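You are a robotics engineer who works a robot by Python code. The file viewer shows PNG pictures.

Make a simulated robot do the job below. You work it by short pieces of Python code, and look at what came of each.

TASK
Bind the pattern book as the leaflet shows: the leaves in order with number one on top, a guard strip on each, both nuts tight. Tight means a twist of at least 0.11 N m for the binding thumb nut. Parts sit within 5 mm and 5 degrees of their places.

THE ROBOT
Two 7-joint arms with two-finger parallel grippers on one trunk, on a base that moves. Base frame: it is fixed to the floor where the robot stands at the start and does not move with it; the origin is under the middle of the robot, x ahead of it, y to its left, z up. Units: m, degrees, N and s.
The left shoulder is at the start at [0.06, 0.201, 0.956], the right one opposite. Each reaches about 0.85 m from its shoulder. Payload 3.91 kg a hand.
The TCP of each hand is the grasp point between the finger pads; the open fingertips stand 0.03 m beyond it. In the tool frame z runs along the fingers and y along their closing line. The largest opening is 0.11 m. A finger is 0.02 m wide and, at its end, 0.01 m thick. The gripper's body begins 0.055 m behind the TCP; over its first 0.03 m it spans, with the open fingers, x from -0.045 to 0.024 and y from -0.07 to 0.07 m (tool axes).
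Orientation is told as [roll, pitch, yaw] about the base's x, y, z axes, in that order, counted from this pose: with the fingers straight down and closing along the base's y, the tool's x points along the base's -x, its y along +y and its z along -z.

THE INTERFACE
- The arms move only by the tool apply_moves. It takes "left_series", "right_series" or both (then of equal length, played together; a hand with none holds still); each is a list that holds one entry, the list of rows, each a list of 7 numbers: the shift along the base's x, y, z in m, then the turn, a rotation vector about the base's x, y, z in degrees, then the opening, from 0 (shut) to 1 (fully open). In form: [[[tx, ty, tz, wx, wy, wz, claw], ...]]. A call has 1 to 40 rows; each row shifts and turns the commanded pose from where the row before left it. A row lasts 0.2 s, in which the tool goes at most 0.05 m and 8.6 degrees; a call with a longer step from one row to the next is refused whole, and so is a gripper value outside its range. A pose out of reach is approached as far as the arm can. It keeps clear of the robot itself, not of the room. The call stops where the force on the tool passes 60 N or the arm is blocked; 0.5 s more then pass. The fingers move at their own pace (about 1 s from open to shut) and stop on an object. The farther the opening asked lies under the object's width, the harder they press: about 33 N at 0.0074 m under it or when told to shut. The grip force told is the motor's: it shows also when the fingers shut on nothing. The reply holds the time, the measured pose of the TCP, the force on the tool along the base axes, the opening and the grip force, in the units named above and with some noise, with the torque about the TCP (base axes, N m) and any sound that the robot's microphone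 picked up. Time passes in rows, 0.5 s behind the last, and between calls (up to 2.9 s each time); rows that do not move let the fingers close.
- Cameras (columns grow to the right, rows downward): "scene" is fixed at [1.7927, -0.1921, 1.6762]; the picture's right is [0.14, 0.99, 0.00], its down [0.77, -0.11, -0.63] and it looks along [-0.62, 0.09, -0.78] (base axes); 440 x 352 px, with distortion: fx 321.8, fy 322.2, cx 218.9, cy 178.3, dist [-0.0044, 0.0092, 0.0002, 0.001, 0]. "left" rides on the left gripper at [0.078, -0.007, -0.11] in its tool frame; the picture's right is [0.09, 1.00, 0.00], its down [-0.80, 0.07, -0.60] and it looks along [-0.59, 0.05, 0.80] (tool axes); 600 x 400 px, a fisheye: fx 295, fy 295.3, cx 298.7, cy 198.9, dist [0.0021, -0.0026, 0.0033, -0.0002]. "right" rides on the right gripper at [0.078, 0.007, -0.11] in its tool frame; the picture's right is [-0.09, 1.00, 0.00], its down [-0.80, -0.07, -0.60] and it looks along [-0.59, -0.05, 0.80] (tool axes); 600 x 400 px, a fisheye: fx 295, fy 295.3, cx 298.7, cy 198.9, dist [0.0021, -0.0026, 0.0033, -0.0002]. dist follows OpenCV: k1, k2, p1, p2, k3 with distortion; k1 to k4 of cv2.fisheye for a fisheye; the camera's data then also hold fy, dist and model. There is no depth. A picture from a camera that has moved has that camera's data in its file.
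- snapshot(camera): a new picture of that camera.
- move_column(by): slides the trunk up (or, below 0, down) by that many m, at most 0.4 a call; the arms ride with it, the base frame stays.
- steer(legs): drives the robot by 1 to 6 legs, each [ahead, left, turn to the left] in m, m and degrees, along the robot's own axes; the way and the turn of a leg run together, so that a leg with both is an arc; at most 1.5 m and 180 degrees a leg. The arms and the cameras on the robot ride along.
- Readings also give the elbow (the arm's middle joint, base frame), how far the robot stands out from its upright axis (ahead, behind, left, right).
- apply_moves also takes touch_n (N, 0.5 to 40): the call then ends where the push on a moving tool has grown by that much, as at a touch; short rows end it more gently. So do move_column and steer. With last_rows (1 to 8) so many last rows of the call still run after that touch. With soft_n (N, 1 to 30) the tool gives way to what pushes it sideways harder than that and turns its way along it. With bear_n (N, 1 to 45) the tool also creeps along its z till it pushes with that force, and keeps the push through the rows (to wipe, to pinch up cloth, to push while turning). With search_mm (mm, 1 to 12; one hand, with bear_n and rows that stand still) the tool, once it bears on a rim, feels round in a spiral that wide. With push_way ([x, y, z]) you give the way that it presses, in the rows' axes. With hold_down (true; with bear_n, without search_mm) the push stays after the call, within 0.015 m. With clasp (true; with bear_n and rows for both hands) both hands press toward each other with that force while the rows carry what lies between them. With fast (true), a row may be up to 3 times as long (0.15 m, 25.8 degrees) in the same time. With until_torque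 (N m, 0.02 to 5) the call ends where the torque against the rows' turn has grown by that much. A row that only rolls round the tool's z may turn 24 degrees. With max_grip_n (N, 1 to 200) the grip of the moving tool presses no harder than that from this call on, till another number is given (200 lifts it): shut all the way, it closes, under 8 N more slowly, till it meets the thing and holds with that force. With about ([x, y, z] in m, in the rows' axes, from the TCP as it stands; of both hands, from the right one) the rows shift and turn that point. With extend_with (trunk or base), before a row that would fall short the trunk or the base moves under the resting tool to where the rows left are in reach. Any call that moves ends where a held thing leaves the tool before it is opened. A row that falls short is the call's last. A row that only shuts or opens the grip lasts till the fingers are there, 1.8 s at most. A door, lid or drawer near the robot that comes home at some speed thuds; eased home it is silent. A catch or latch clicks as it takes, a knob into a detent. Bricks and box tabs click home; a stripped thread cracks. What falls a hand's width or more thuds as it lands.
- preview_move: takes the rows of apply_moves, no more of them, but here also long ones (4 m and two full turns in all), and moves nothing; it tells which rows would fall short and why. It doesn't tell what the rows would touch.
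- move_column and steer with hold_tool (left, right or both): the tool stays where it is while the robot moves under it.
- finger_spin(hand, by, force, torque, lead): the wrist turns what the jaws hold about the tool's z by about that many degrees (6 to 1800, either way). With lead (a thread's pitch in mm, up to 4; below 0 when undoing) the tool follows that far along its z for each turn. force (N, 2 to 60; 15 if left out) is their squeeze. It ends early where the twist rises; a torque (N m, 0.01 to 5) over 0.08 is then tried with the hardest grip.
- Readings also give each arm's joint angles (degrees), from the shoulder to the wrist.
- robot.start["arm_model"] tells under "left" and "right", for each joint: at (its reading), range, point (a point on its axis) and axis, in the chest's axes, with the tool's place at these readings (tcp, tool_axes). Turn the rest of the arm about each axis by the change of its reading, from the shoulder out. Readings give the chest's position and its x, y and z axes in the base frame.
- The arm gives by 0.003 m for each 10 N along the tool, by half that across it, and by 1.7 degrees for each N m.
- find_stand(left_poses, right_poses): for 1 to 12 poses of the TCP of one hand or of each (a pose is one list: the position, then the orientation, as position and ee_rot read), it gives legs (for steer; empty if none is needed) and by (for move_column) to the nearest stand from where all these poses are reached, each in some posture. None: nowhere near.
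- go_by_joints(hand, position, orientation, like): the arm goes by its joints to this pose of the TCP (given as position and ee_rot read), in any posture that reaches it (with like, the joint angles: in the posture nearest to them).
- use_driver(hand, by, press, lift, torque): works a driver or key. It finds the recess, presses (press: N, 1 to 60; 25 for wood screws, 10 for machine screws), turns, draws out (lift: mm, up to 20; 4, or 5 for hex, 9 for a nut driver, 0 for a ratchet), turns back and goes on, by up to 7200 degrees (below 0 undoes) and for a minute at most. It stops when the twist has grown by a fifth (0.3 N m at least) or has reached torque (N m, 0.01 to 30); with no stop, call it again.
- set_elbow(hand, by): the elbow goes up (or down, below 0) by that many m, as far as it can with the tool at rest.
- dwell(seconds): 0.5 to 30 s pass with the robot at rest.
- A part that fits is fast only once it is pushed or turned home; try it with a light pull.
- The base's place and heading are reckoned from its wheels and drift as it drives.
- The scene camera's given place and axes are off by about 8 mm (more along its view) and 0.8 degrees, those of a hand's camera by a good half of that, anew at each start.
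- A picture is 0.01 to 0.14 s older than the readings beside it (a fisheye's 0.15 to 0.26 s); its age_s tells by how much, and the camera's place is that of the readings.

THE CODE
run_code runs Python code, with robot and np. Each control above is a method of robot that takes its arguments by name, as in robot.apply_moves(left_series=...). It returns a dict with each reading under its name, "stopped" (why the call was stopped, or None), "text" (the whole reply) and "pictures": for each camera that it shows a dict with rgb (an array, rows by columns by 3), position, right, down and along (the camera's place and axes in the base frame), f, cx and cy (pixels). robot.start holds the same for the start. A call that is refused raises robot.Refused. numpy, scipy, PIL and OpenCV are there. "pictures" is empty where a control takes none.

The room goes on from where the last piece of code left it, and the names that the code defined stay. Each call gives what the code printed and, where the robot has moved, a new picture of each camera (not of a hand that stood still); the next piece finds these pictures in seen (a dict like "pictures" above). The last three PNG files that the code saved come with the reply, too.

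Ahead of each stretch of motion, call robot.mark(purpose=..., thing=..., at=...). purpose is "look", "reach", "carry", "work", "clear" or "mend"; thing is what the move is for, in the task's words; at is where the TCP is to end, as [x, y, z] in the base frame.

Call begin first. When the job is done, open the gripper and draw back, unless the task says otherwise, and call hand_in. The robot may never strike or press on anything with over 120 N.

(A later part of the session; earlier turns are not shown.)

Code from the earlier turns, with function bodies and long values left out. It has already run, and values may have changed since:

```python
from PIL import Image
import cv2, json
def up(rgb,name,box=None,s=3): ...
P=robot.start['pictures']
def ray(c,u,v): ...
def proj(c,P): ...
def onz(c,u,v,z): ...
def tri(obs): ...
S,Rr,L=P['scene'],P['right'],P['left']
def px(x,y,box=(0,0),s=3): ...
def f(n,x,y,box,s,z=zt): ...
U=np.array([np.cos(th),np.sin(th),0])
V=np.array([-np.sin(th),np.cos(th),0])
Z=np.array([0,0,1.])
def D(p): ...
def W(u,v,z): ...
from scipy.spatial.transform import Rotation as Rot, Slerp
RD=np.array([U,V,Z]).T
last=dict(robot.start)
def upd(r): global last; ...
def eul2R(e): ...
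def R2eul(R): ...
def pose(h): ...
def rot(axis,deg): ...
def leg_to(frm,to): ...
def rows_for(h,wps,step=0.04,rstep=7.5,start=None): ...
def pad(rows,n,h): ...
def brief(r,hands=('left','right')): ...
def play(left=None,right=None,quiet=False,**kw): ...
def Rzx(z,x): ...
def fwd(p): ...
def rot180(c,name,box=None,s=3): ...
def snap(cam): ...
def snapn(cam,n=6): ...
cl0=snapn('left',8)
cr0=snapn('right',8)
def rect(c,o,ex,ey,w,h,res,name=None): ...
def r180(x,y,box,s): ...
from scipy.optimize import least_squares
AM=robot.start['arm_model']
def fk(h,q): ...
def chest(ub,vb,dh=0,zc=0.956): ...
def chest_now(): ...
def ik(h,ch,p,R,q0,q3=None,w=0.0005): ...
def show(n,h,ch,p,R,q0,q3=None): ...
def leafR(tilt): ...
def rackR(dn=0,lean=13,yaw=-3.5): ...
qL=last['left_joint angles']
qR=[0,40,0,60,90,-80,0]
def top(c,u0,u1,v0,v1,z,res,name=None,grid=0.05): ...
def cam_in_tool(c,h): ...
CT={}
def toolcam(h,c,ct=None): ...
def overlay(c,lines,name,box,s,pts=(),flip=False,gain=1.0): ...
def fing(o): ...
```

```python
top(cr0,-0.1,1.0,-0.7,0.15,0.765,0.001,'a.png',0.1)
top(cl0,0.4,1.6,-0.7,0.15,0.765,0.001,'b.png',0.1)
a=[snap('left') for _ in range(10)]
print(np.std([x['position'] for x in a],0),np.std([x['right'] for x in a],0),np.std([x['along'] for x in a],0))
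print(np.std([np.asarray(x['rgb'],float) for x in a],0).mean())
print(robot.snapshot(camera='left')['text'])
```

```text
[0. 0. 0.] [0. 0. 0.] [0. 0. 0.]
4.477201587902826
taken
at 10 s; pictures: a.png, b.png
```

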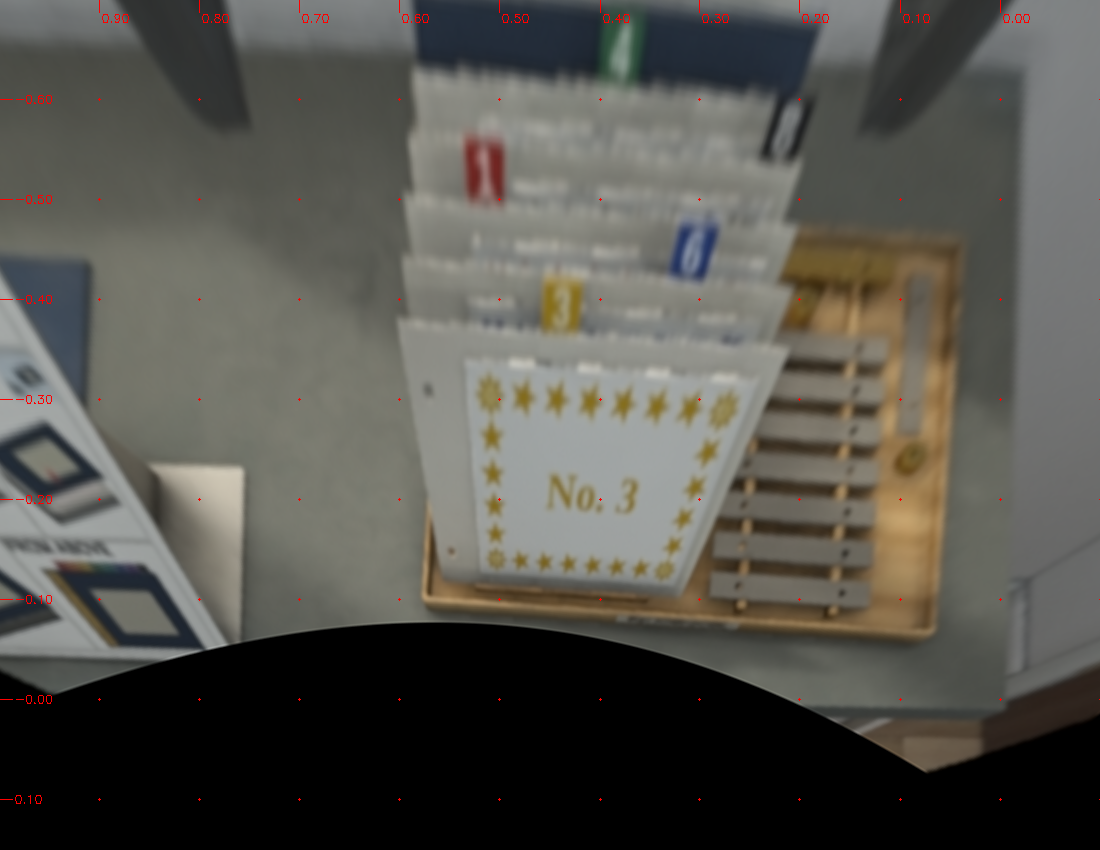

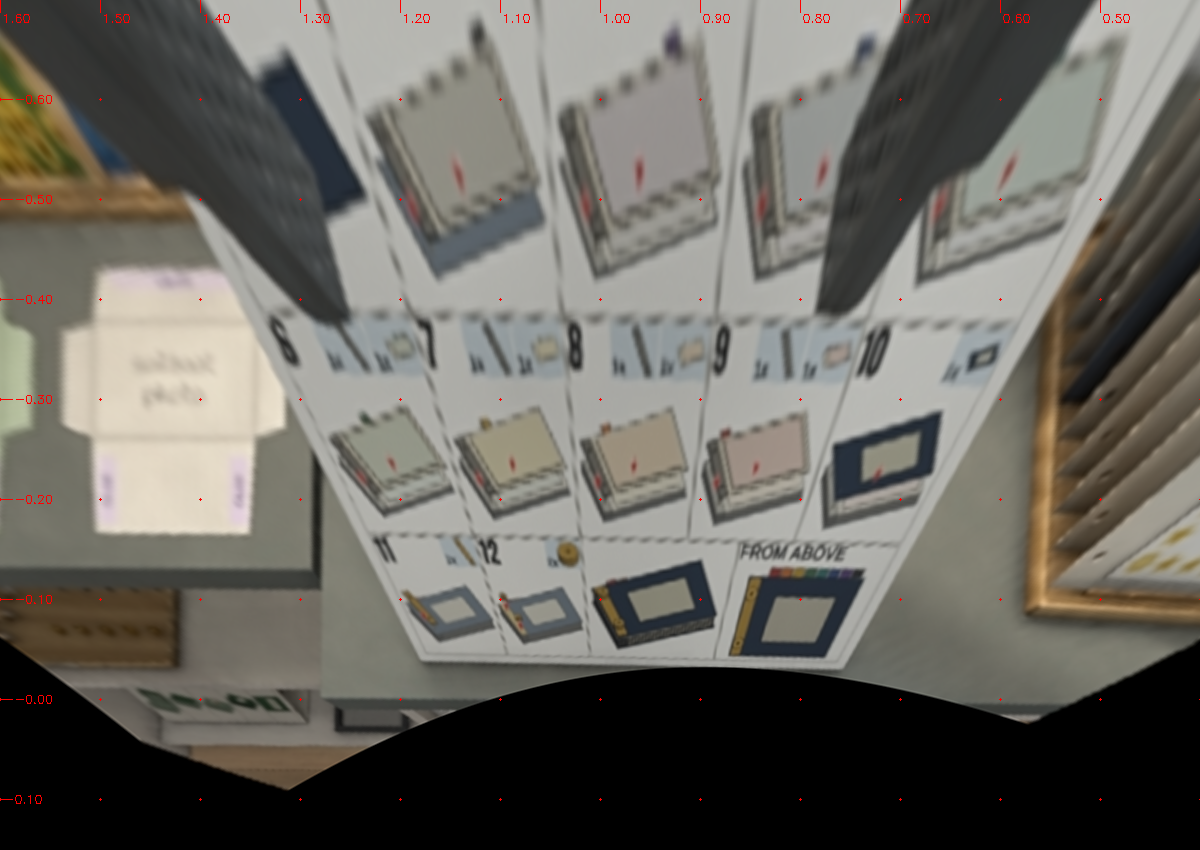

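```python
MOUNT={'left':(np.array([0.078,-0.007,-0.11]),None),'right':(np.array([0.078,0.007,-0.11]),None)}
for h in('left','right'):
    p=np.array(robot.start[h+'_position']); R=eul2R(robot.start[h+'_ee_rot']); c=P[h]
    print(h,R.T@(c['position']-p),(R.T@np.array([c['right'],c['down'],c['along']]).T).T.ravel())
def footprint(ub,vb,dh):
    pts=[]
    for cx,cy,a0 in[(0.19,0.13,0),(-0.2,0.13,90),(-0.2,-0.13,180),(0.19,-0.13,270)]:
        for a in np.radians(a0+np.linspace(0,90,7)): pts.append((cx+0.09*np.cos(a),cy+0.09*np.sin(a)))
    pts=np.array(pts); pts=np.concatenate([np.linspace(a,b,4) for a,b in zip(pts,np.roll(pts,-1,0))])
    a=np.radians(-90+dh); return pts@np.array([[np.cos(a),np.sin(a)],[-np.sin(a),np.cos(a)]])+[ub,vb]
def baseclear(ub,vb,dh):
    q=footprint(ub,vb,dh); du=np.maximum(0.02-q[:,0],0); dv=q[:,1]+0.035
    return np.min(np.where(du>0,np.hypot(du,np.maximum(dv,0)),dv))
def sh(ub,vb,dh,s,zc):
    a=np.radians(-90+dh); f=np.array([np.cos(a),np.sin(a)]); l=np.array([-np.sin(a),np.cos(a)])
    return np.array([*(np.array([ub,vb])+0.06*f+s*0.201*l),zc])
lv={3:-0.123,6:-0.159,1:-0.195,8:-0.231,4:-0.267,'c':-0.303,7:-0.339,2:-0.375,5:-0.411}
sv=[-0.092-0.038*i for i in range(7)]
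for zc in(1.0,1.08):
  print('zc',zc)
  for leaf,strip in[(8,(0.235,sv[0])),(7,(0.235,sv[1])),(6,(0.11,-0.32)),(5,(0.235,sv[2])),(4,(0.23,sv[3])),(3,(0.23,sv[4])),(2,(0.225,sv[5])),(1,(0.225,sv[6])),('c',(0.22,-0.395))]:
    best=None
    for dh in range(-30,41,5):
      for ub in np.arange(-0.1,0.45,0.025):
        vb=0.45
        while baseclear(ub,vb-0.005,dh)>0.03 and vb>0.1: vb-=0.005
        dr=np.linalg.norm(sh(ub,vb,dh,-1,zc)-[0.125,lv[leaf]+0.012,0.88]); dl=np.linalg.norm(sh(ub,vb,dh,1,zc)-[*strip,1.015])
        c=max(dr,dl,0.6)+0.0002*abs(dh)+0.02*abs(ub-0.2)
        if best is None or c<best[0]: best=(c,ub,vb,dh,dr,dl)
    print(leaf,strip,np.round(best[1:],3))
```

```text
left [ 0.0779 -0.0067 -0.112 ] [ 0.0886  0.996   0.0002 -0.8006  0.0714 -0.5948 -0.5924  0.0525  0.804 ]
right [ 0.077   0.0082 -0.1092] [-0.0882  0.9961 -0.0023 -0.7991 -0.0722 -0.5969 -0.5947 -0.0508  0.8024]
zc 1.0
8 (0.235, -0.092) [0.2   0.28  0.    0.472 0.354]
7 (0.235, -0.13) [0.2   0.28  0.    0.574 0.388]
6 (0.11, -0.32) [0.15  0.28  0.    0.424 0.592]
5 (0.235, -0.16799999999999998) [ 0.225  0.31  20.     0.6    0.53 ]
4 (0.23, -0.206) [0.2   0.28  0.    0.506 0.459]
3 (0.23, -0.244) [0.2   0.28  0.    0.374 0.495]
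2 (0.225, -0.28200000000000003) [0.25  0.28  0.    0.6   0.551]
1 (0.225, -0.31999999999999995) [0.2   0.28  0.    0.439 0.568]
c (0.22, -0.395) [  0.15    0.295 -10.      0.603   0.608]
zc 1.08
8 (0.235, -0.092) [0.2   0.28  0.    0.499 0.359]
7 (0.235, -0.13) [0.2   0.28  0.    0.596 0.393]
6 (0.11, -0.32) [0.15  0.28  0.    0.454 0.595]
5 (0.235, -0.16799999999999998) [ 0.2    0.315 30.     0.6    0.562]
4 (0.23, -0.206) [0.2   0.28  0.    0.531 0.464]
3 (0.23, -0.244) [0.2   0.28  0.    0.407 0.499]
2 (0.225, -0.28200000000000003) [ 0.25   0.295 10.     0.602  0.604]
1 (0.225, -0.31999999999999995) [0.2   0.28  0.    0.467 0.572]
c (0.22, -0.395) [  0.175   0.295 -10.      0.617   0.616]
at 10 s; pictures: none, as the robot has not moved
```

```python
zc=1.09
qR=[0,60,15,60,-110,-60,-100]
for q3 in(0,15,30):
    print('=== q3',q3)
    ch=chest(0.2,0.28,0,zc)
    show('wait','right',ch,W(0.03,-0.22,1.03),rackR(),qR,q3)
    show('leaf8','right',ch,W(0.335,-0.24,0.88),rackR(),qR,q3)
    show('leaf8 up','right',ch,W(0.335,-0.28,1.05),rackR(),qR,q3)
    show('leaf3','right',ch,W(0.34,-0.13,0.88),rackR(),qR,q3)
    show('leaf3 up','right',ch,W(0.34,-0.17,1.05),rackR(),qR,q3)
    show('carry','right',ch,W(0.25,-0.33,1.06),leafR(10),qR,q3)
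    ch=chest(0.2,0.315,30,zc)
    show('leaf5','right',ch,W(0.325,-0.42,0.88),rackR(),qR,q3)
    for ub in(0.8,0.85):
        ch=chest(ub,0.28,0,zc)
        show('place','right',ch,W(0.95,-0.35,0.83),leafR(12),qR,q3)
```

```text
=== q3 0
wait err 0.0000 [  23.   48.    0.   88. -118.  -88. -127.] elbow [-0.172 -0.008  1.27 ] wrist [-0.175 -0.208  1.03 ]
leaf8 err 0.0000 [  -7.   82.    0.   76.  -88.  -68. -145.] elbow [ 0.019 -0.111  1.147] wrist [ 0.13  -0.227  0.88 ]
leaf8 up err 0.0000 [ -13.   63.    0.   77.  -91.  -64. -125.] elbow [ 0.007 -0.071  1.259] wrist [ 0.13  -0.268  1.05 ]
leaf3 err 0.0000 [  -9.   79.    0.   99.  -78.  -69. -166.] elbow [ 0.027 -0.105  1.172] wrist [ 0.135 -0.117  0.88 ]
leaf3 up err 0.0000 [ -17.   54.    0.  103.  -79.  -64. -144.] elbow [ 0.004 -0.038  1.306] wrist [ 0.135 -0.157  1.05 ]
carry err 0.0000 [  -5.   61.    0.   63. -113.  -70.  -29.] elbow [-0.033 -0.073  1.253] wrist [ 0.048 -0.33   1.096]
leaf5 err 0.0000 [  29.   82.    0.   39. -101.  -76. -118.] elbow [ 0.058 -0.174  1.078] wrist [ 0.12  -0.408  0.88 ]
place err 0.0000 [  -7.  100.    0.   29. -113.  -66.  -32.] elbow [ 0.656 -0.109  1.047] wrist [ 0.749 -0.35   0.873]
place err 0.0000 [  -2.   96.    0.   35. -114.  -68.  -36.] elbow [ 0.672 -0.115  1.062] wrist [ 0.749 -0.35   0.873]
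=== q3 15
wait err 0.0000 [  33.   49.   15.   88. -126.  -81. -123.] elbow [-0.208  0.009  1.252] wrist [-0.175 -0.208  1.03 ]
leaf8 err 0.0000 [   3.   84.   15.   76. -102.  -57. -144.] elbow [-0.034 -0.114  1.12 ] wrist [ 0.13  -0.227  0.88 ]
leaf8 up err 0.0000 [  -4.   64.   15.   77. -102.  -56. -124.] elbow [-0.035 -0.081  1.238] wrist [ 0.13  -0.268  1.05 ]
leaf3 err 0.0000 [   4.   80.   15.   99.  -88.  -55. -168.] elbow [-0.043 -0.111  1.136] wrist [ 0.135 -0.117  0.88 ]
leaf3 up err 0.0000 [  -5.   55.   15.  103.  -86.  -54. -145.] elbow [-0.044 -0.053  1.283] wrist [ 0.135 -0.157  1.05 ]
carry err 0.0000 [   3.   62.   15.   63. -126.  -64.  -25.] elbow [-0.068 -0.076  1.235] wrist [ 0.048 -0.33   1.096]
leaf5 err 0.0000 [  33.   83.   15.   39. -116.  -71. -116.] elbow [ 0.032 -0.173  1.066] wrist [ 0.12  -0.408  0.88 ]
place err 0.0000 [  -3.  101.   15.   29. -129.  -62.  -30.] elbow [ 0.636 -0.11   1.037] wrist [ 0.749 -0.35   0.873]
place err 0.0000 [   3.   97.   15.   35. -131.  -64.  -33.] elbow [ 0.647 -0.114  1.049] wrist [ 0.749 -0.35   0.873]
=== q3 30
wait err 0.0000 [  43.   52.   30.   88. -135.  -75. -117.] elbow [-0.242  0.026  1.225] wrist [-0.175 -0.208  1.03 ]
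leaf8 err 0.0000 [  13.   87.   30.   76. -119.  -46. -139.] elbow [-0.078 -0.108  1.079] wrist [ 0.13  -0.227  0.88 ]
leaf8 up err 0.0000 [   5.   67.   30.   77. -115.  -47. -120.] elbow [-0.072 -0.088  1.205] wrist [ 0.13  -0.268  1.05 ]
leaf3 err 0.0000 [  17.   86.   30.   99. -101.  -40. -166.] elbow [-0.104 -0.101  1.08 ] wrist [ 0.135 -0.117  0.88 ]
leaf3 up err 0.0000 [   6.   59.   30.  103.  -94.  -43. -145.] elbow [-0.089 -0.065  1.246] wrist [ 0.135 -0.157  1.05 ]
carry err 0.0000 [  10.   65.   30.   63. -140.  -58.  -19.] elbow [-0.099 -0.079  1.209] wrist [ 0.048 -0.33   1.096]
leaf5 err 0.0000 [  38.   85.   30.   39. -131.  -66. -113.] elbow [ 0.01  -0.169  1.047] wrist [ 0.12  -0.408  0.88 ]
place err 0.0000 [   1.  102.   30.   29. -147.  -59.  -26.] elbow [ 0.619 -0.109  1.022] wrist [ 0.749 -0.35   0.873]
place err 0.0000 [   7.   98.   30.   35. -148.  -61.  -28.] elbow [ 0.627 -0.111  1.031] wrist [ 0.749 -0.35   0.873]
at 10 s; pictures: none, as the robot has not moved
```

```python
def L3(p): return [float(x) for x in p]
def base_D():
    b=last['robot x, y, heading']; d=D([b[0],b[1],0]); return np.array([d[0],d[1],b[2]-(np.degrees(np.arctan2(U[1],U[0]))-90)])
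print(base_D())
robot.mark(purpose='reach',thing='first guard strip and leaf 8',at=L3(W(0.235,-0.10,1.0)))
r=upd(robot.move_column(by=0.135)); brief(r)
bd=base_D()
pR=W(bd[0]-0.17,bd[1]-0.50,1.04)
r=upd(robot.go_by_joints(hand='right',position=L3(pR),orientation=L3(R2eul(rackR())),like=[33,49,15,88,-126,-81,-123])); brief(r,['right'])
RS=rot([0,0,1],-3)@Rzx([0,0,-1],[-1,0,0])
r=play(left=rows_for('left',[(W(bd[0]+0.06,bd[1]-0.40,1.03),RS,0.3)]),right=[[0,0,0,0,0,0,0.2]])
print(last['chest position'])
```

```text
[0.7537 0.5578 0.8   ]
t 11.8 stopped: None
  left D [0.9796 0.0405 1.186 ] rot [-0.4, -31.9, -72.8] F [-0.6, -0.1, -0.1] T [0.01, 0.02, -0.01] open 0.11 grip 0.2 
     q [-13.5, 9.3, -2.2, 94.2, -29.2, 50.3, 18.8] elbow [1.0615 0.4496 1.4106]
  right D [0.4698 0.06   1.2437] rot [-0.3, -35.9, -72.8] F [0.3, -0.4, 0.5] T [0.0, -0.01, 0.01] open 0.1099 grip 0.0 
     q [-4.9, 0.6, 0.5, 90.8, -24.5, 54.9, 7.4] elbow [0.4373 0.4905 1.4066]
t 15.4 stopped: None
  right D [0.5844 0.0576 1.0401] rot [-90.0, 77.0, 103.6] F [0.5, -1.3, 0.4] T [0.01, 0.01, 0.02] open 0.1099 grip 0.1 
     q [32.7, 46.7, 13.8, 89.5, -124.6, -82.3, -123.2] elbow [0.3511 0.2869 1.2647]
t 18.6 stopped: None
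  left D [0.8118 0.1581 1.0317] rot [0.3, 0.0, 13.9] F [0.5, 0.8, 0.5] T [-0.03, 0.0, 0.01] open 0.0326 grip 0.0 
     q [-34.3, 28.3, -6.9, 104.4, -16.8, 58.4, 124.6] elbow [0.977  0.3677 1.4011]
  right D [0.5827 0.0584 1.0395] rot [-90.4, 76.8, 103.3] F [-0.4, 0.4, -0.4] T [-0.01, -0.03, 0.04] open 0.0219 grip 0.2 
     q [32.7, 46.7, 13.7, 89.3, -124.6, -82.5, -123.0] elbow [0.3522 0.289  1.2628]
  > left joints allow a turn about the tool's z of: [340.0, -120.0]
  > right joints allow a turn about the tool's z of: [300.0, -70.0]
[0.9386, 0.7473, 1.0915]
at 19 s; pictures: scene, right, left
```

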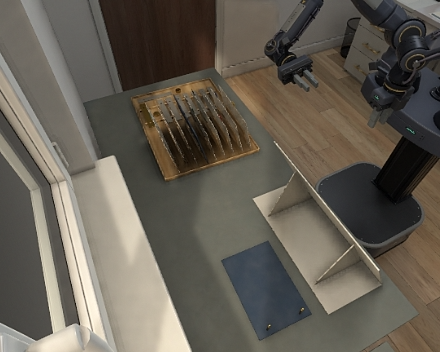

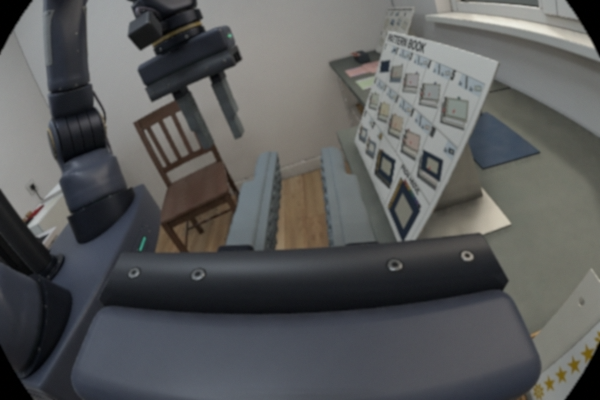

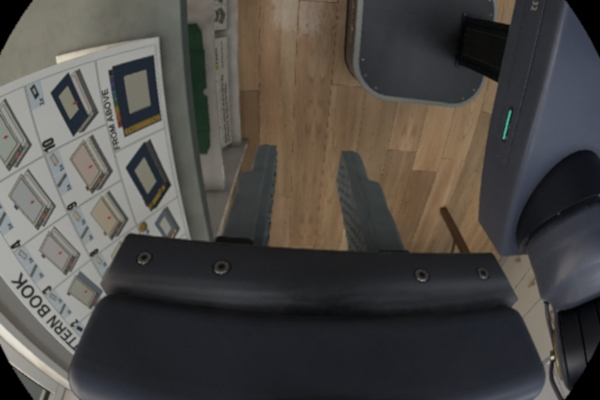

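```python
cl1=snapn('left',8); cr1=snapn('right',8)
up(cl1['rgb'],'a.png',(170,0,520,220),4)
for n,u,v,zs in[('base front low',346,30,(0,0.1,0.2)),('base front top',355,30,(0.25,0.3,0.35)),('base side',420,103,(0.25,0.3,0.35)),('shelf front',239,60,(0,0.1)),('side panel foot',248,143,(0,)),('top edge',188,60,(0.76,0.78))]:
    print(n,[D(onz(cl1,u,v,z)) for z in zs])
print(base_D())
up(seen['scene']['rgb'],'b.png',(250,0,440,150),6)
```

```text
base front low [array([0.7986, 0.3378, 0.    ]), array([0.7929, 0.3216, 0.1   ]), array([0.7871, 0.3055, 0.2   ])]
base front top [array([0.7816, 0.3239, 0.25  ]), array([0.7789, 0.3143, 0.3   ]), array([0.7762, 0.3048, 0.35  ])]
base side [array([0.9911, 0.567 , 0.25  ]), array([0.9767, 0.5438, 0.3   ]), array([0.9622, 0.5207, 0.35  ])]
shelf front [array([ 0.9277, -0.0611,  0.    ]), array([ 0.9107, -0.0423,  0.1   ])]
side panel foot [array([ 1.288 , -0.0389,  0.    ])]
top edge [array([0.7943, 0.0126, 0.76  ]), array([0.7911, 0.0199, 0.78  ])]
[0.7537 0.5578 0.8   ]
at 19 s; pictures: a.png, b.png
```

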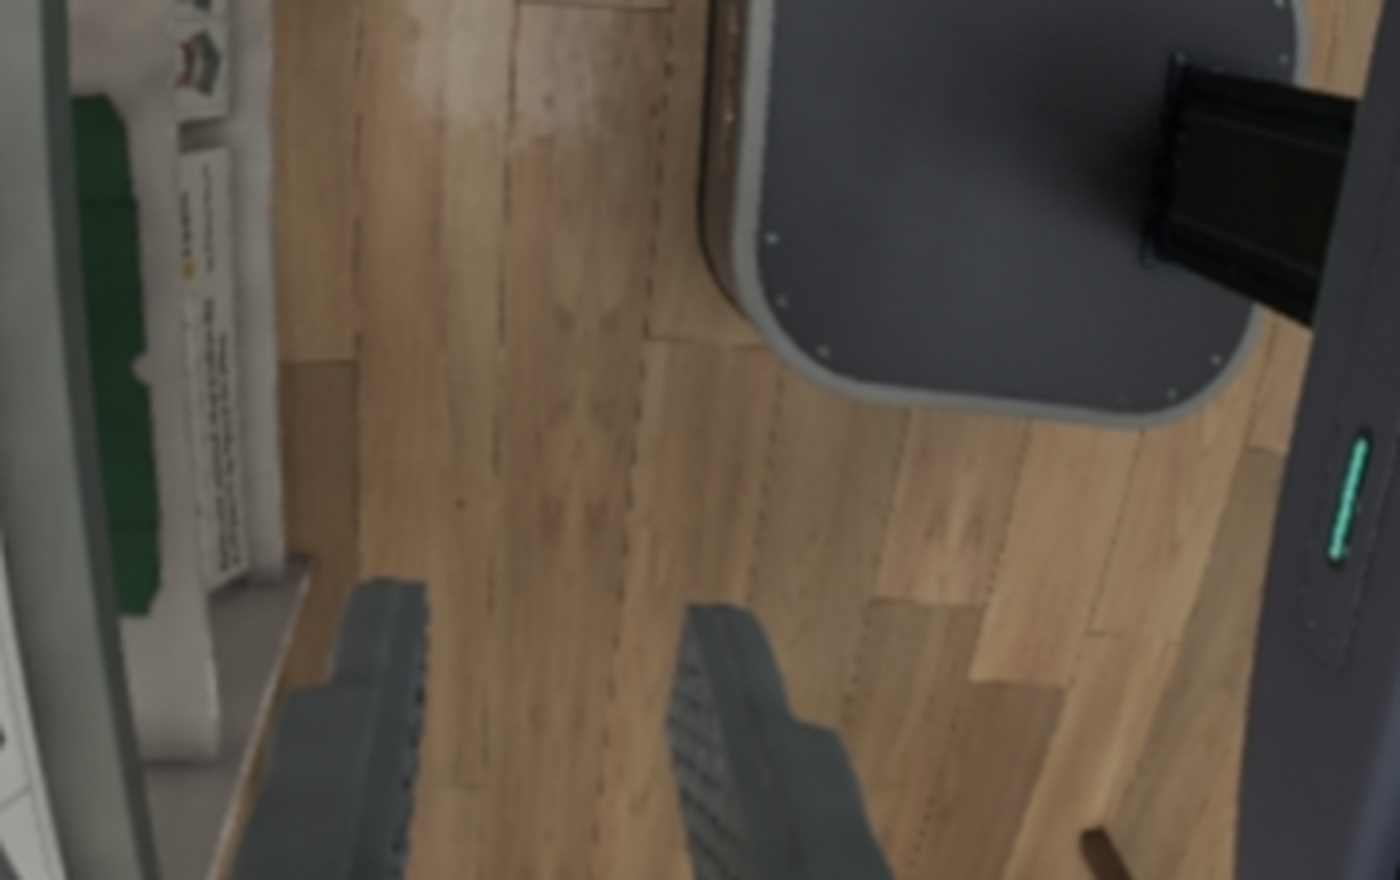

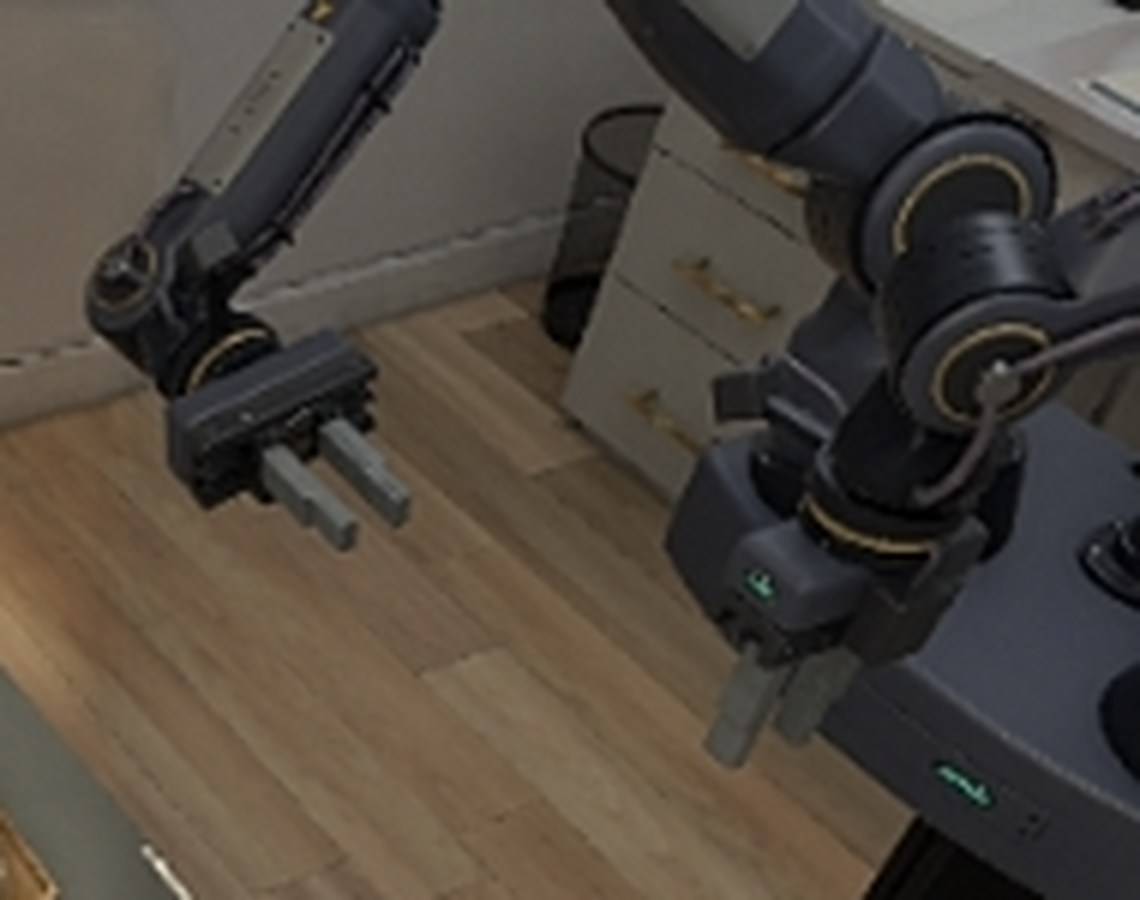

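```python
def drive(ub,vb,dh=0,quiet=False):
    t=W(ub,vb,0); H=np.degrees(np.arctan2(U[1],U[0]))-90+dh
    lg=leg_to(last['robot x, y, heading'],[t[0],t[1],H])
    r=upd(robot.steer(legs=[lg]))
    if not quiet: brief(r); 
    print('leg',np.round(lg,3),'base',base_D()); return r
r=drive(0.19,0.275)
cl2=snapn('left',8); cr2=snapn('right',8)
up(cl2['rgb'],'a.png',(130,0,480,260),4); up(cr2['rgb'],'b.png',(130,0,480,260),4)
```

```text
t 22.2 stopped: None
  left D [ 0.244  -0.1206  1.032 ] rot [0.2, -0.1, 12.6] F [1.8, 0.2, 0.0] T [0.0, 0.01, 0.0] open 0.0326 grip 0.1 
     q [-34.3, 28.2, -6.9, 104.5, -16.8, 58.5, 124.4] elbow [0.4112 0.0876 1.3994]
  right D [ 0.015  -0.215   1.0411] rot [-90.3, 76.9, 102.4] F [0.8, 0.7, 0.3] T [-0.02, 0.02, 0.01] open 0.0219 grip 0.1 
     q [32.7, 46.6, 13.8, 89.5, -124.6, -82.4, -123.0] elbow [-0.2142  0.0203  1.2601]
leg [ 0.279 -0.566 -0.8  ] base [ 0.1984  0.2829 -0.6   ]
at 22 s; pictures: scene, right, left, a.png, b.png
```

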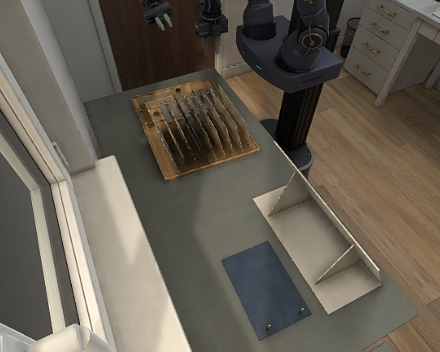

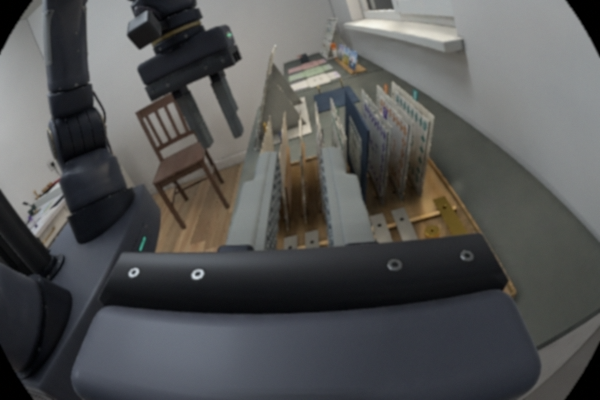

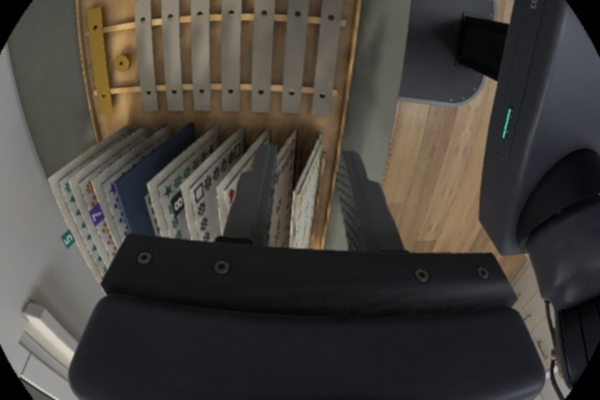

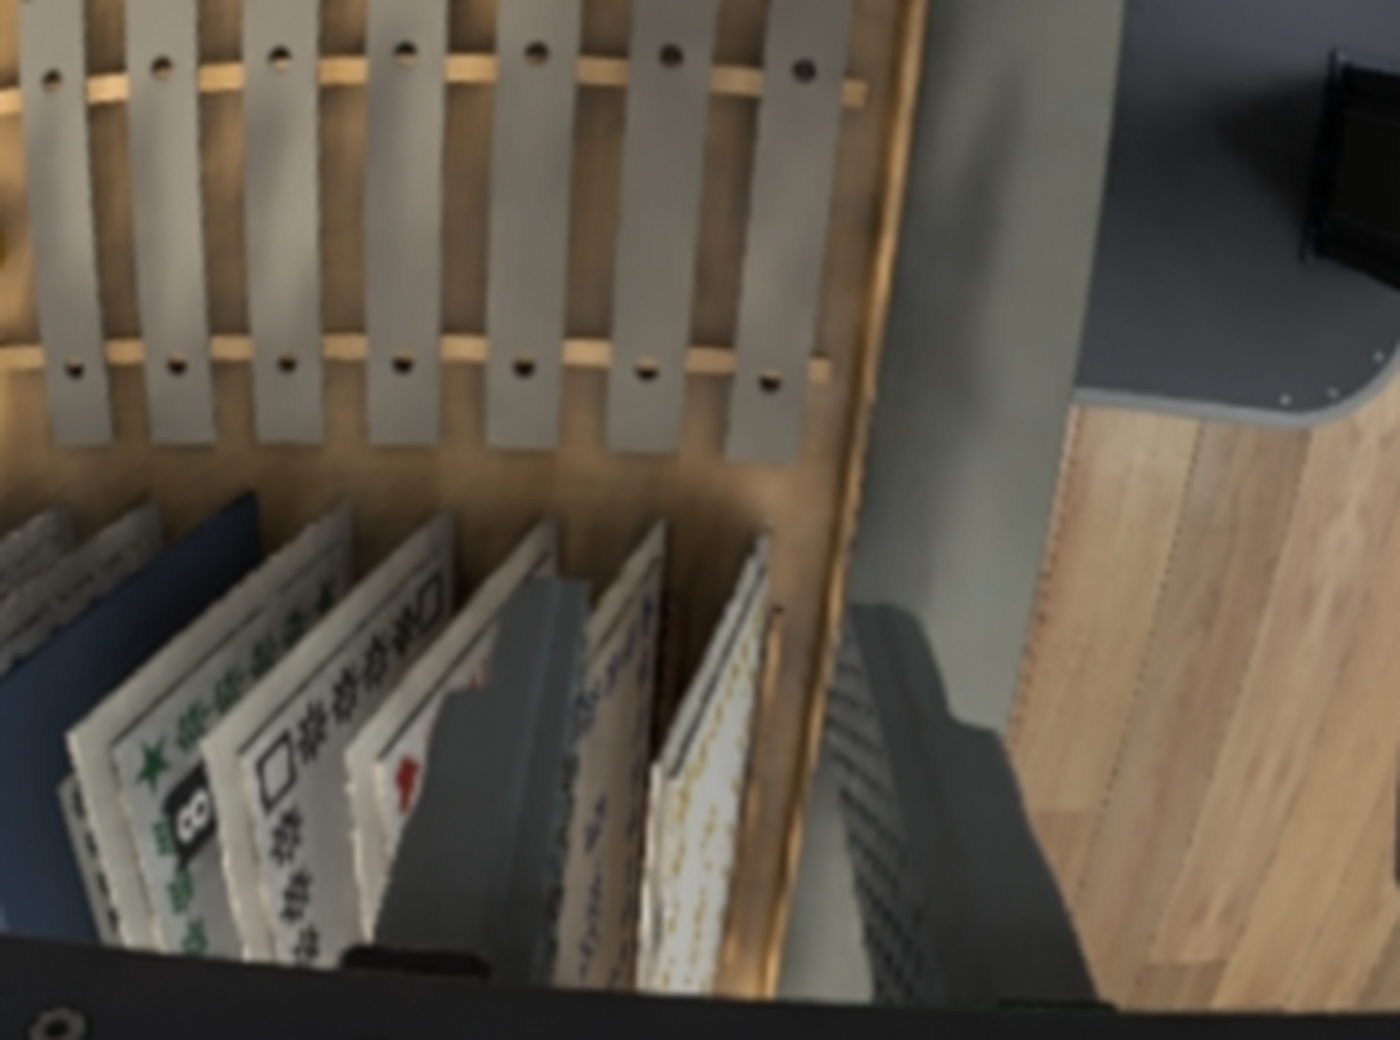

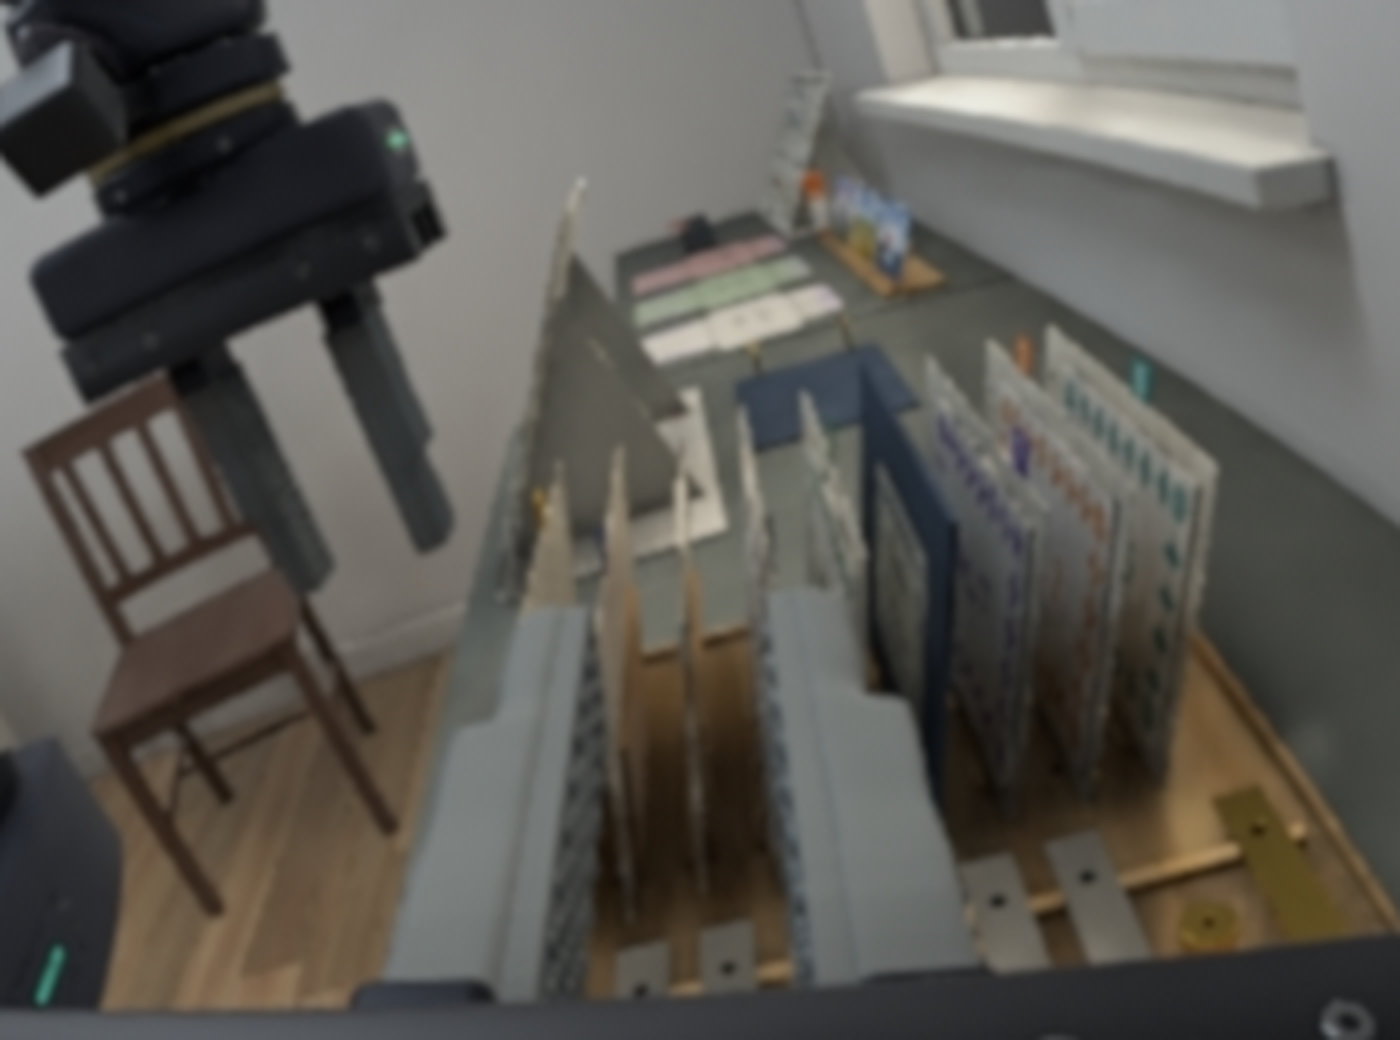

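```python
from scipy.ndimage import map_coordinates
from scipy.optimize import minimize
def samp(c,Pts):
    uv=proj(c,Pts.reshape(-1,3)); im=np.asarray(c['rgb'],float)
    if '_sp' not in c:
        from scipy.ndimage import spline_filter
        c['_sp']=[spline_filter(im[...,k],3,mode='nearest') for k in range(3)]
    return np.stack([map_coordinates(c['_sp'][k],[uv[:,1],uv[:,0]],order=3,prefilter=False,mode='nearest') for k in range(3)],-1).reshape(*Pts.shape[:-1],3)
def circle(c,X0,r0=0.0032,n=Z,search=0.004,rfree=True,dl=None,ang=None):
    """fit a circle (in the plane through X0 with normal n); returns centre (3D, on that plane), radius, score"""
    n=np.array(n,float); e1=np.cross(n,[0.3,0.9,0.1]); e1/=np.linalg.norm(e1); e2=np.cross(n,e1)
    a=np.linspace(0,2*np.pi,40,endpoint=False); dirs=np.cos(a)[:,None]*e1+np.sin(a)[:,None]*e2
    if ang is not None: dirs=dirs[ang(dirs)]
    dl=dl or 0.8*np.linalg.norm(X0-c['position'])/295
    def sc(x):
        x=np.atleast_2d(x); C=X0+x[:,0:1]*e1+x[:,1:2]*e2; r=x[:,2]
        o=samp(c,C[:,None]+(r[:,None,None]+dl)*dirs); i=samp(c,C[:,None]+(r[:,None,None]-dl)*dirs)
        return (np.linalg.norm(o-i,axis=-1)**0.7).mean(1)
    g=np.arange(-search,search+1e-9,0.0004); G=np.array([(x,y,r0) for x in g for y in g]); s=sc(G); x0=G[np.argmax(s)]
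    if rfree: f=minimize(lambda y:-sc(y*1e-3)[0],x0*1e3,method='Nelder-Mead',options=dict(xatol=0.005,fatol=1e-3,initial_simplex=x0*1e3+np.vstack([np.zeros(3),0.3*np.eye(3)]))); x=f.x*1e-3
    else: f=minimize(lambda y:-sc(np.array([*y*1e-3,r0]))[0],x0[:2]*1e3,method='Nelder-Mead',options=dict(xatol=0.005,fatol=1e-3,initial_simplex=x0[:2]*1e3+np.vstack([np.zeros(2),0.3*np.eye(2)]))); x=[*f.x*1e-3,r0]
    return X0+x[0]*e1+x[1]*e2,x[2],-f.fun
hp=[(805,70),(671,55),(536,51),(405,52),(280,58),(162,67),(52,80),(770,380),(647,370),(524,366),(403,363),(287,363),(177,365),(75,368)]
H2=[]
for x,y in hp:
    X,r_,s=circle(cl2,onz(cl2,*px(x,y,(130,0),4),0.79),search=0.002); H2.append(proj(cl2,X)[0]); print(D(X),round(r_*1e3,2),round(s,1))
H2=np.array(H2)
```

```text
[ 0.1723 -0.0838  0.79  ] 3.23 20.3
[ 0.169  -0.1213  0.79  ] 3.13 20.6
[ 0.167  -0.1589  0.79  ] 2.71 22.0
[ 0.1642 -0.1963  0.79  ] 2.07 26.1
[ 0.1618 -0.234   0.79  ] 2.07 28.7
[ 0.1596 -0.2718  0.79  ] 2.35 26.1
[ 0.1573 -0.3091  0.79  ] 2.19 26.1
[ 0.2695 -0.0902  0.79  ] 2.51 22.5
[ 0.2669 -0.1276  0.79  ] 1.92 23.9
[ 0.2648 -0.1652  0.79  ] 2.56 24.0
[ 0.2624 -0.203   0.79  ] 2.43 24.6
[ 0.26   -0.2403  0.79  ] 2.3 22.9
[ 0.2578 -0.278   0.79  ] 2.34 24.7
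[ 0.2554 -0.3152  0.79  ] 2.19 24.3
at 22 s; pictures: none, as the robot has not moved
```

```python
def hole(c,X0,r0=0.0032,n=Z,search=0.002,iters=4,ang=None,verbose=False,ring=(1.45,1.9)):
    """centre of a round hole in a plain surface; half-contrast edges"""
    n=np.array(n,float); n=n/np.linalg.norm(n); e1=np.cross(n,[0.3,0.9,0.1]); e1/=np.linalg.norm(e1); e2=np.cross(n,e1)
    a=np.linspace(0,2*np.pi,48,endpoint=False); d2=np.stack([np.cos(a),np.sin(a)],1); dirs=d2[:,:1]*e1+d2[:,1:]*e2
    if search>0:
        g=np.arange(-search,search+1e-9,0.0005); G=np.array([(x,y) for x in g for y in g]); C=X0+G[:,:1]*e1+G[:,1:]*e2
        o=samp(c,C[:,None]+1.5*r0*dirs[::3]); i=samp(c,C[:,None]+0.6*r0*dirs[::3]); bg=np.median(o,1,keepdims=True)
        s=np.minimum(np.linalg.norm(i-bg,axis=-1),30).mean(1)-np.minimum(np.linalg.norm(o-bg,axis=-1),30).mean(1)
        X=C[np.argmax(s)]
    else: X=np.array(X0,float)
    r=r0
    for it in range(iters):
        rr=np.linspace(0.35*r0,ring[1]*r0,48)
        I=samp(c,X+rr[None,:,None]*dirs[:,None]); out=I[:,rr>ring[0]*r0].mean(1)
        A=np.c_[np.ones(48),d2]; w=np.ones(48)
        for _ in range(4):
            co=np.linalg.lstsq(A*w[:,None],out*w[:,None],rcond=None)[0]; w=1/np.sqrt(1+(np.linalg.norm(A@co-out,axis=1)/4)**2)
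        df=np.linalg.norm(I-(A@co)[:,None],axis=-1); pts=[]; ws=[]
        for k in range(48):
            if ang is not None and not ang(dirs[k]): continue
            m=(rr>0.45*r)&(rr<0.95*r); j=np.where(m)[0][np.argmax(df[k][m])]; pk=df[k][j]
            b=np.where(df[k][j:]<0.5*pk)[0]
            if len(b)==0 or pk<6: continue
            b=b[0]+j; t=(df[k][b-1]-0.5*pk)/(df[k][b-1]-df[k][b]); pts.append(d2[k]*(rr[b-1]+t*(rr[1]-rr[0]))); ws.append(min(pk,30)/30)
        if len(pts)<8: return X,r,99
        pts=np.array(pts)*1e3; ws=np.array(ws)
        f=least_squares(lambda x:np.r_[ws*(np.linalg.norm(pts-x[:2],axis=1)-x[2]),0.3*(x[2]-r0*1e3)],[0,0,r*1e3],loss='cauchy',f_scale=0.12)
        X=X+(f.x[0]*e1+f.x[1]*e2)*1e-3; r=f.x[2]*1e-3
    return X,r,float(np.median(np.abs(f.fun)))
H2=[]
for x,y in hp:
    X,r_,s=hole(cl2,onz(cl2,*px(x,y,(130,0),4),0.78)); H2.append(proj(cl2,X)[0]); print(D(X),round(r_*1e3,2),round(s,3))
H2=np.array(H2)
def gridfit(c,H,sp=0.1):
    idx=[(i,j) for j in(-1,1) for i in range(7)]
    def res(x):
        Rg=Rot.from_rotvec(x[3:6]).as_matrix()@RD
        Q=np.array([x[:3]+Rg@np.array([j*sp/2,-i*x[6],0]) for i,j in idx]); return (proj(c,Q)-H).ravel()
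    f=least_squares(res,[*W(0.22,-0.087,0.78),0,0,0,0.038]); return f
f=gridfit(cl2,H2); print(D(f.x[:3]),np.degrees(RD.T@f.x[3:6]),f.x[6],np.std(f.fun))
```

```text
[ 0.1725 -0.0827  0.78  ] 3.36 0.048
[ 0.1692 -0.1213  0.78  ] 3.28 0.059
[ 0.1678 -0.1601  0.78  ] 3.25 0.03
[ 0.1652 -0.1988  0.78  ] 3.01 0.163
[ 0.1634 -0.2375  0.78  ] 3.55 0.06
[ 0.1611 -0.276   0.78  ] 3.59 0.083
[ 0.1589 -0.3148  0.78  ] 3.6 0.132
[ 0.272  -0.0891  0.78  ] 3.01 0.082
[ 0.2695 -0.128   0.78  ] 2.3 0.247
[ 0.2672 -0.1665  0.78  ] 3.02 0.057
[ 0.2647 -0.2053  0.78  ] 2.93 0.069
[ 0.2625 -0.2439  0.78  ] 2.75 0.1
[ 0.2597 -0.2826  0.78  ] 3.07 0.088
[ 0.2569 -0.3212  0.78  ] 3.28 0.068
[ 0.2224 -0.0856  0.7783] [ 0.4585 -0.7311 -3.4525] 0.0391052885794008 0.2202890514843683
at 22 s; pictures: none, as the robot has not moved
```

```python
RS=rot([0,0,1],-3.45)@Rzx([0,0,-1],[-1,0,0])
rd2=dict(last)
robot.mark(purpose='reach',thing='guard strip',at=L3(W(0.222,-0.094,0.805)))
r=play(left=rows_for('left',[(W(0.222,-0.094,0.88),RS,0.28)]))
cl3=snapn('left',8); rd3=dict(last)
top(cl3,0.1,0.35,-0.45,-0.02,0.779,0.0004,'a.png');
```

```text
t 23.5 stopped: None
  left D [ 0.2208 -0.091   0.8815] rot [0.1, -0.2, 13.7] F [0.4, 0.3, -0.6] T [-0.01, 0.01, -0.01] open 0.0307 grip 0.0 
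     q [-35.9, 47.3, -11.0, 113.7, -19.4, 30.6, 132.7] elbow [0.3348 0.0194 1.3575]
  > left joints allow a turn about the tool's z of: [340.0, -110.0]
at 24 s; pictures: scene, left, a.png
```

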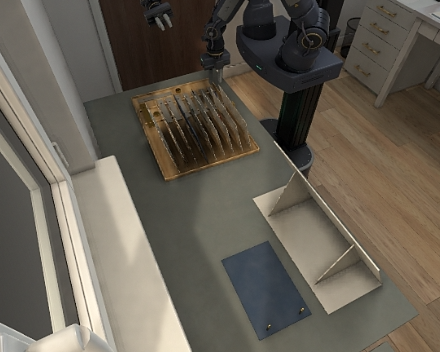

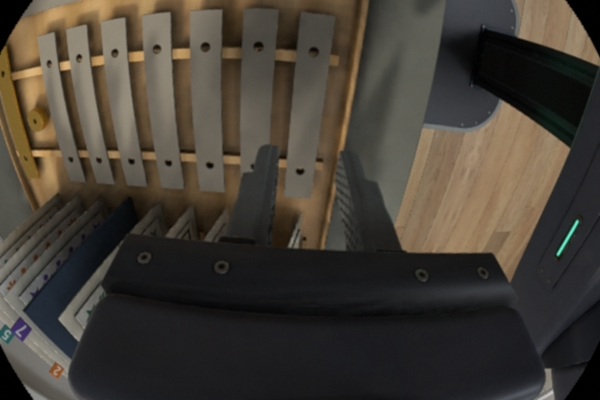

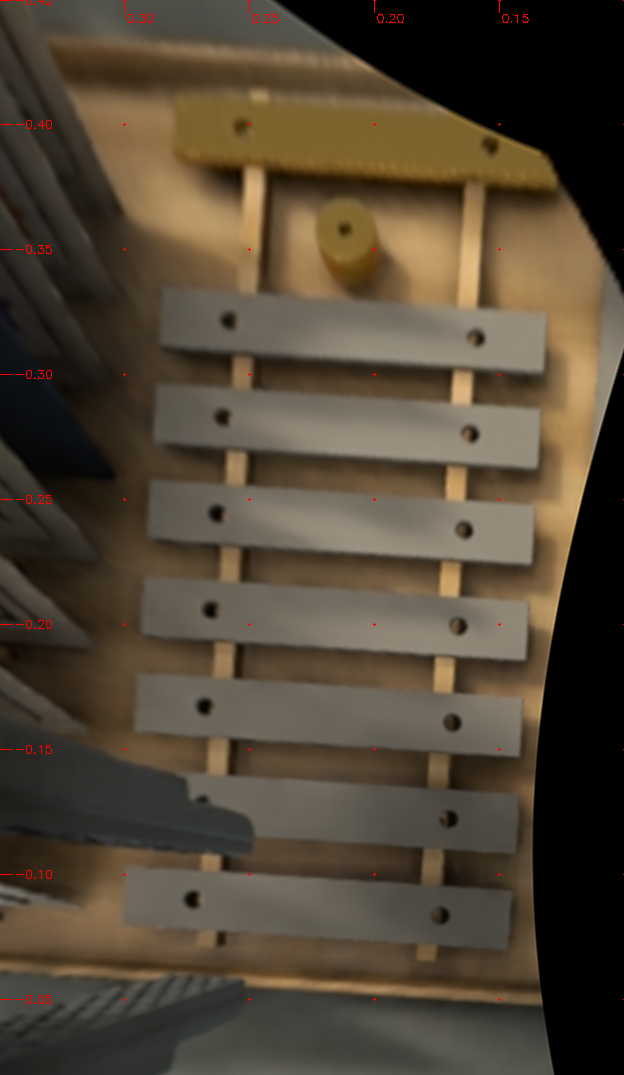

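```python
H3={}
for j in(-1,1):
    for i in range(7):
        if (i,j)==(1,1): continue
        X0=W(0.2235,-0.0865,0.779)+rot([0,0,1],-3.6)@RD@np.array([j*0.0495,-i*0.0387,0])
        X,r_,s=hole(cl3,X0); H3[(i,j)]=proj(cl3,X)[0]; print(i,j,D(X),round(r_*1e3,2),round(s,3))
H2d={(i,j):H2[k] for k,(i,j) in enumerate([(i,j) for j in(-1,1) for i in range(7)])}
def corr(c,d):
    """camera with mount correction d=(rotvec in cam axes, shift in cam axes)"""
    Rc=np.array([c['right'],c['down'],c['along']]).T; o=dict(c)
    U_,_,Vt=np.linalg.svd(Rc); Rc=U_@Vt
    o['position']=np.array(c['position'])+Rc@d[3:6]; o['right'],o['down'],o['along']=(Rc@Rot.from_rotvec(d[:3]).as_matrix()).T; return o
def res(x):
    d=np.r_[x[:3],0,0,0]; Rg=rot([0,0,1],x[6])@RD; e=[]
    for c,H in((cl2,H2d),(cl3,H3)):
        Q=np.array([x[3:6]+Rg@np.array([j*x[8]/2,-i*x[7],0]) for i,j in H]); e.append((proj(corr(c,d),Q)-np.array(list(H.values()))).ravel())
    return np.concatenate(e)
f=least_squares(res,[0,0,0,*W(0.22,-0.087,0.78),-3.5,0.039,0.1],loss='soft_l1',f_scale=0.3)
print(np.degrees(f.x[:3]),D(f.x[3:6]),f.x[6:],np.std(f.fun)); print(np.sqrt(np.diag(np.linalg.inv(f.jac.T@f.jac)))*0.25)
for c,rd in((cl2,rd2),(cl3,rd3)):
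    p=np.array(rd['left_position']); R=eul2R(rd['left_ee_rot']); print(R.T@(c['position']-p),(R.T@np.array([c['right'],c['down'],c['along']]).T).T.ravel())
up(np.clip(cl3['rgb']*1.5,0,255),'a.png',(210,130,410,260),7)
```

```text
0 -1 [ 0.174  -0.0837  0.779 ] 3.62 0.051
1 -1 [ 0.1706 -0.1223  0.779 ] 3.55 0.058
2 -1 [ 0.1691 -0.1609  0.779 ] 3.57 0.059
3 -1 [ 0.1668 -0.1995  0.779 ] 3.6 0.079
4 -1 [ 0.1644 -0.238   0.779 ] 3.55 0.081
5 -1 [ 0.1621 -0.2764  0.779 ] 3.6 0.102
6 -1 [ 0.1598 -0.3147  0.779 ] 3.58 0.037
0 1 [ 0.2728 -0.0901  0.779 ] 3.28 0.043
2 1 [ 0.2681 -0.1674  0.779 ] 3.09 0.05
3 1 [ 0.2657 -0.206   0.779 ] 3.07 0.034
4 1 [ 0.2631 -0.2446  0.779 ] 3.17 0.042
5 1 [ 0.2608 -0.2831  0.779 ] 3.15 0.064
6 1 [ 0.2583 -0.3218  0.779 ] 3.12 0.096
[-0.0274 -1.6289  1.375 ] [ 0.2238 -0.0912  0.7796] [-5.5832  0.0389  0.0994] 0.3338654567611552
[0.0032 0.0125 0.0133 0.0005 0.0019 0.0005 1.0023 0.0001 0.0003]
[ 0.0776 -0.0065 -0.1113] [ 0.0892  0.9961 -0.0015 -0.8024  0.0709 -0.5927 -0.5902  0.054   0.8054]
[ 0.0762 -0.0087 -0.1101] [ 0.0875  0.9962 -0.002  -0.8005  0.0692 -0.5952 -0.5928  0.0537  0.8037]
at 24 s; pictures: a.png
```

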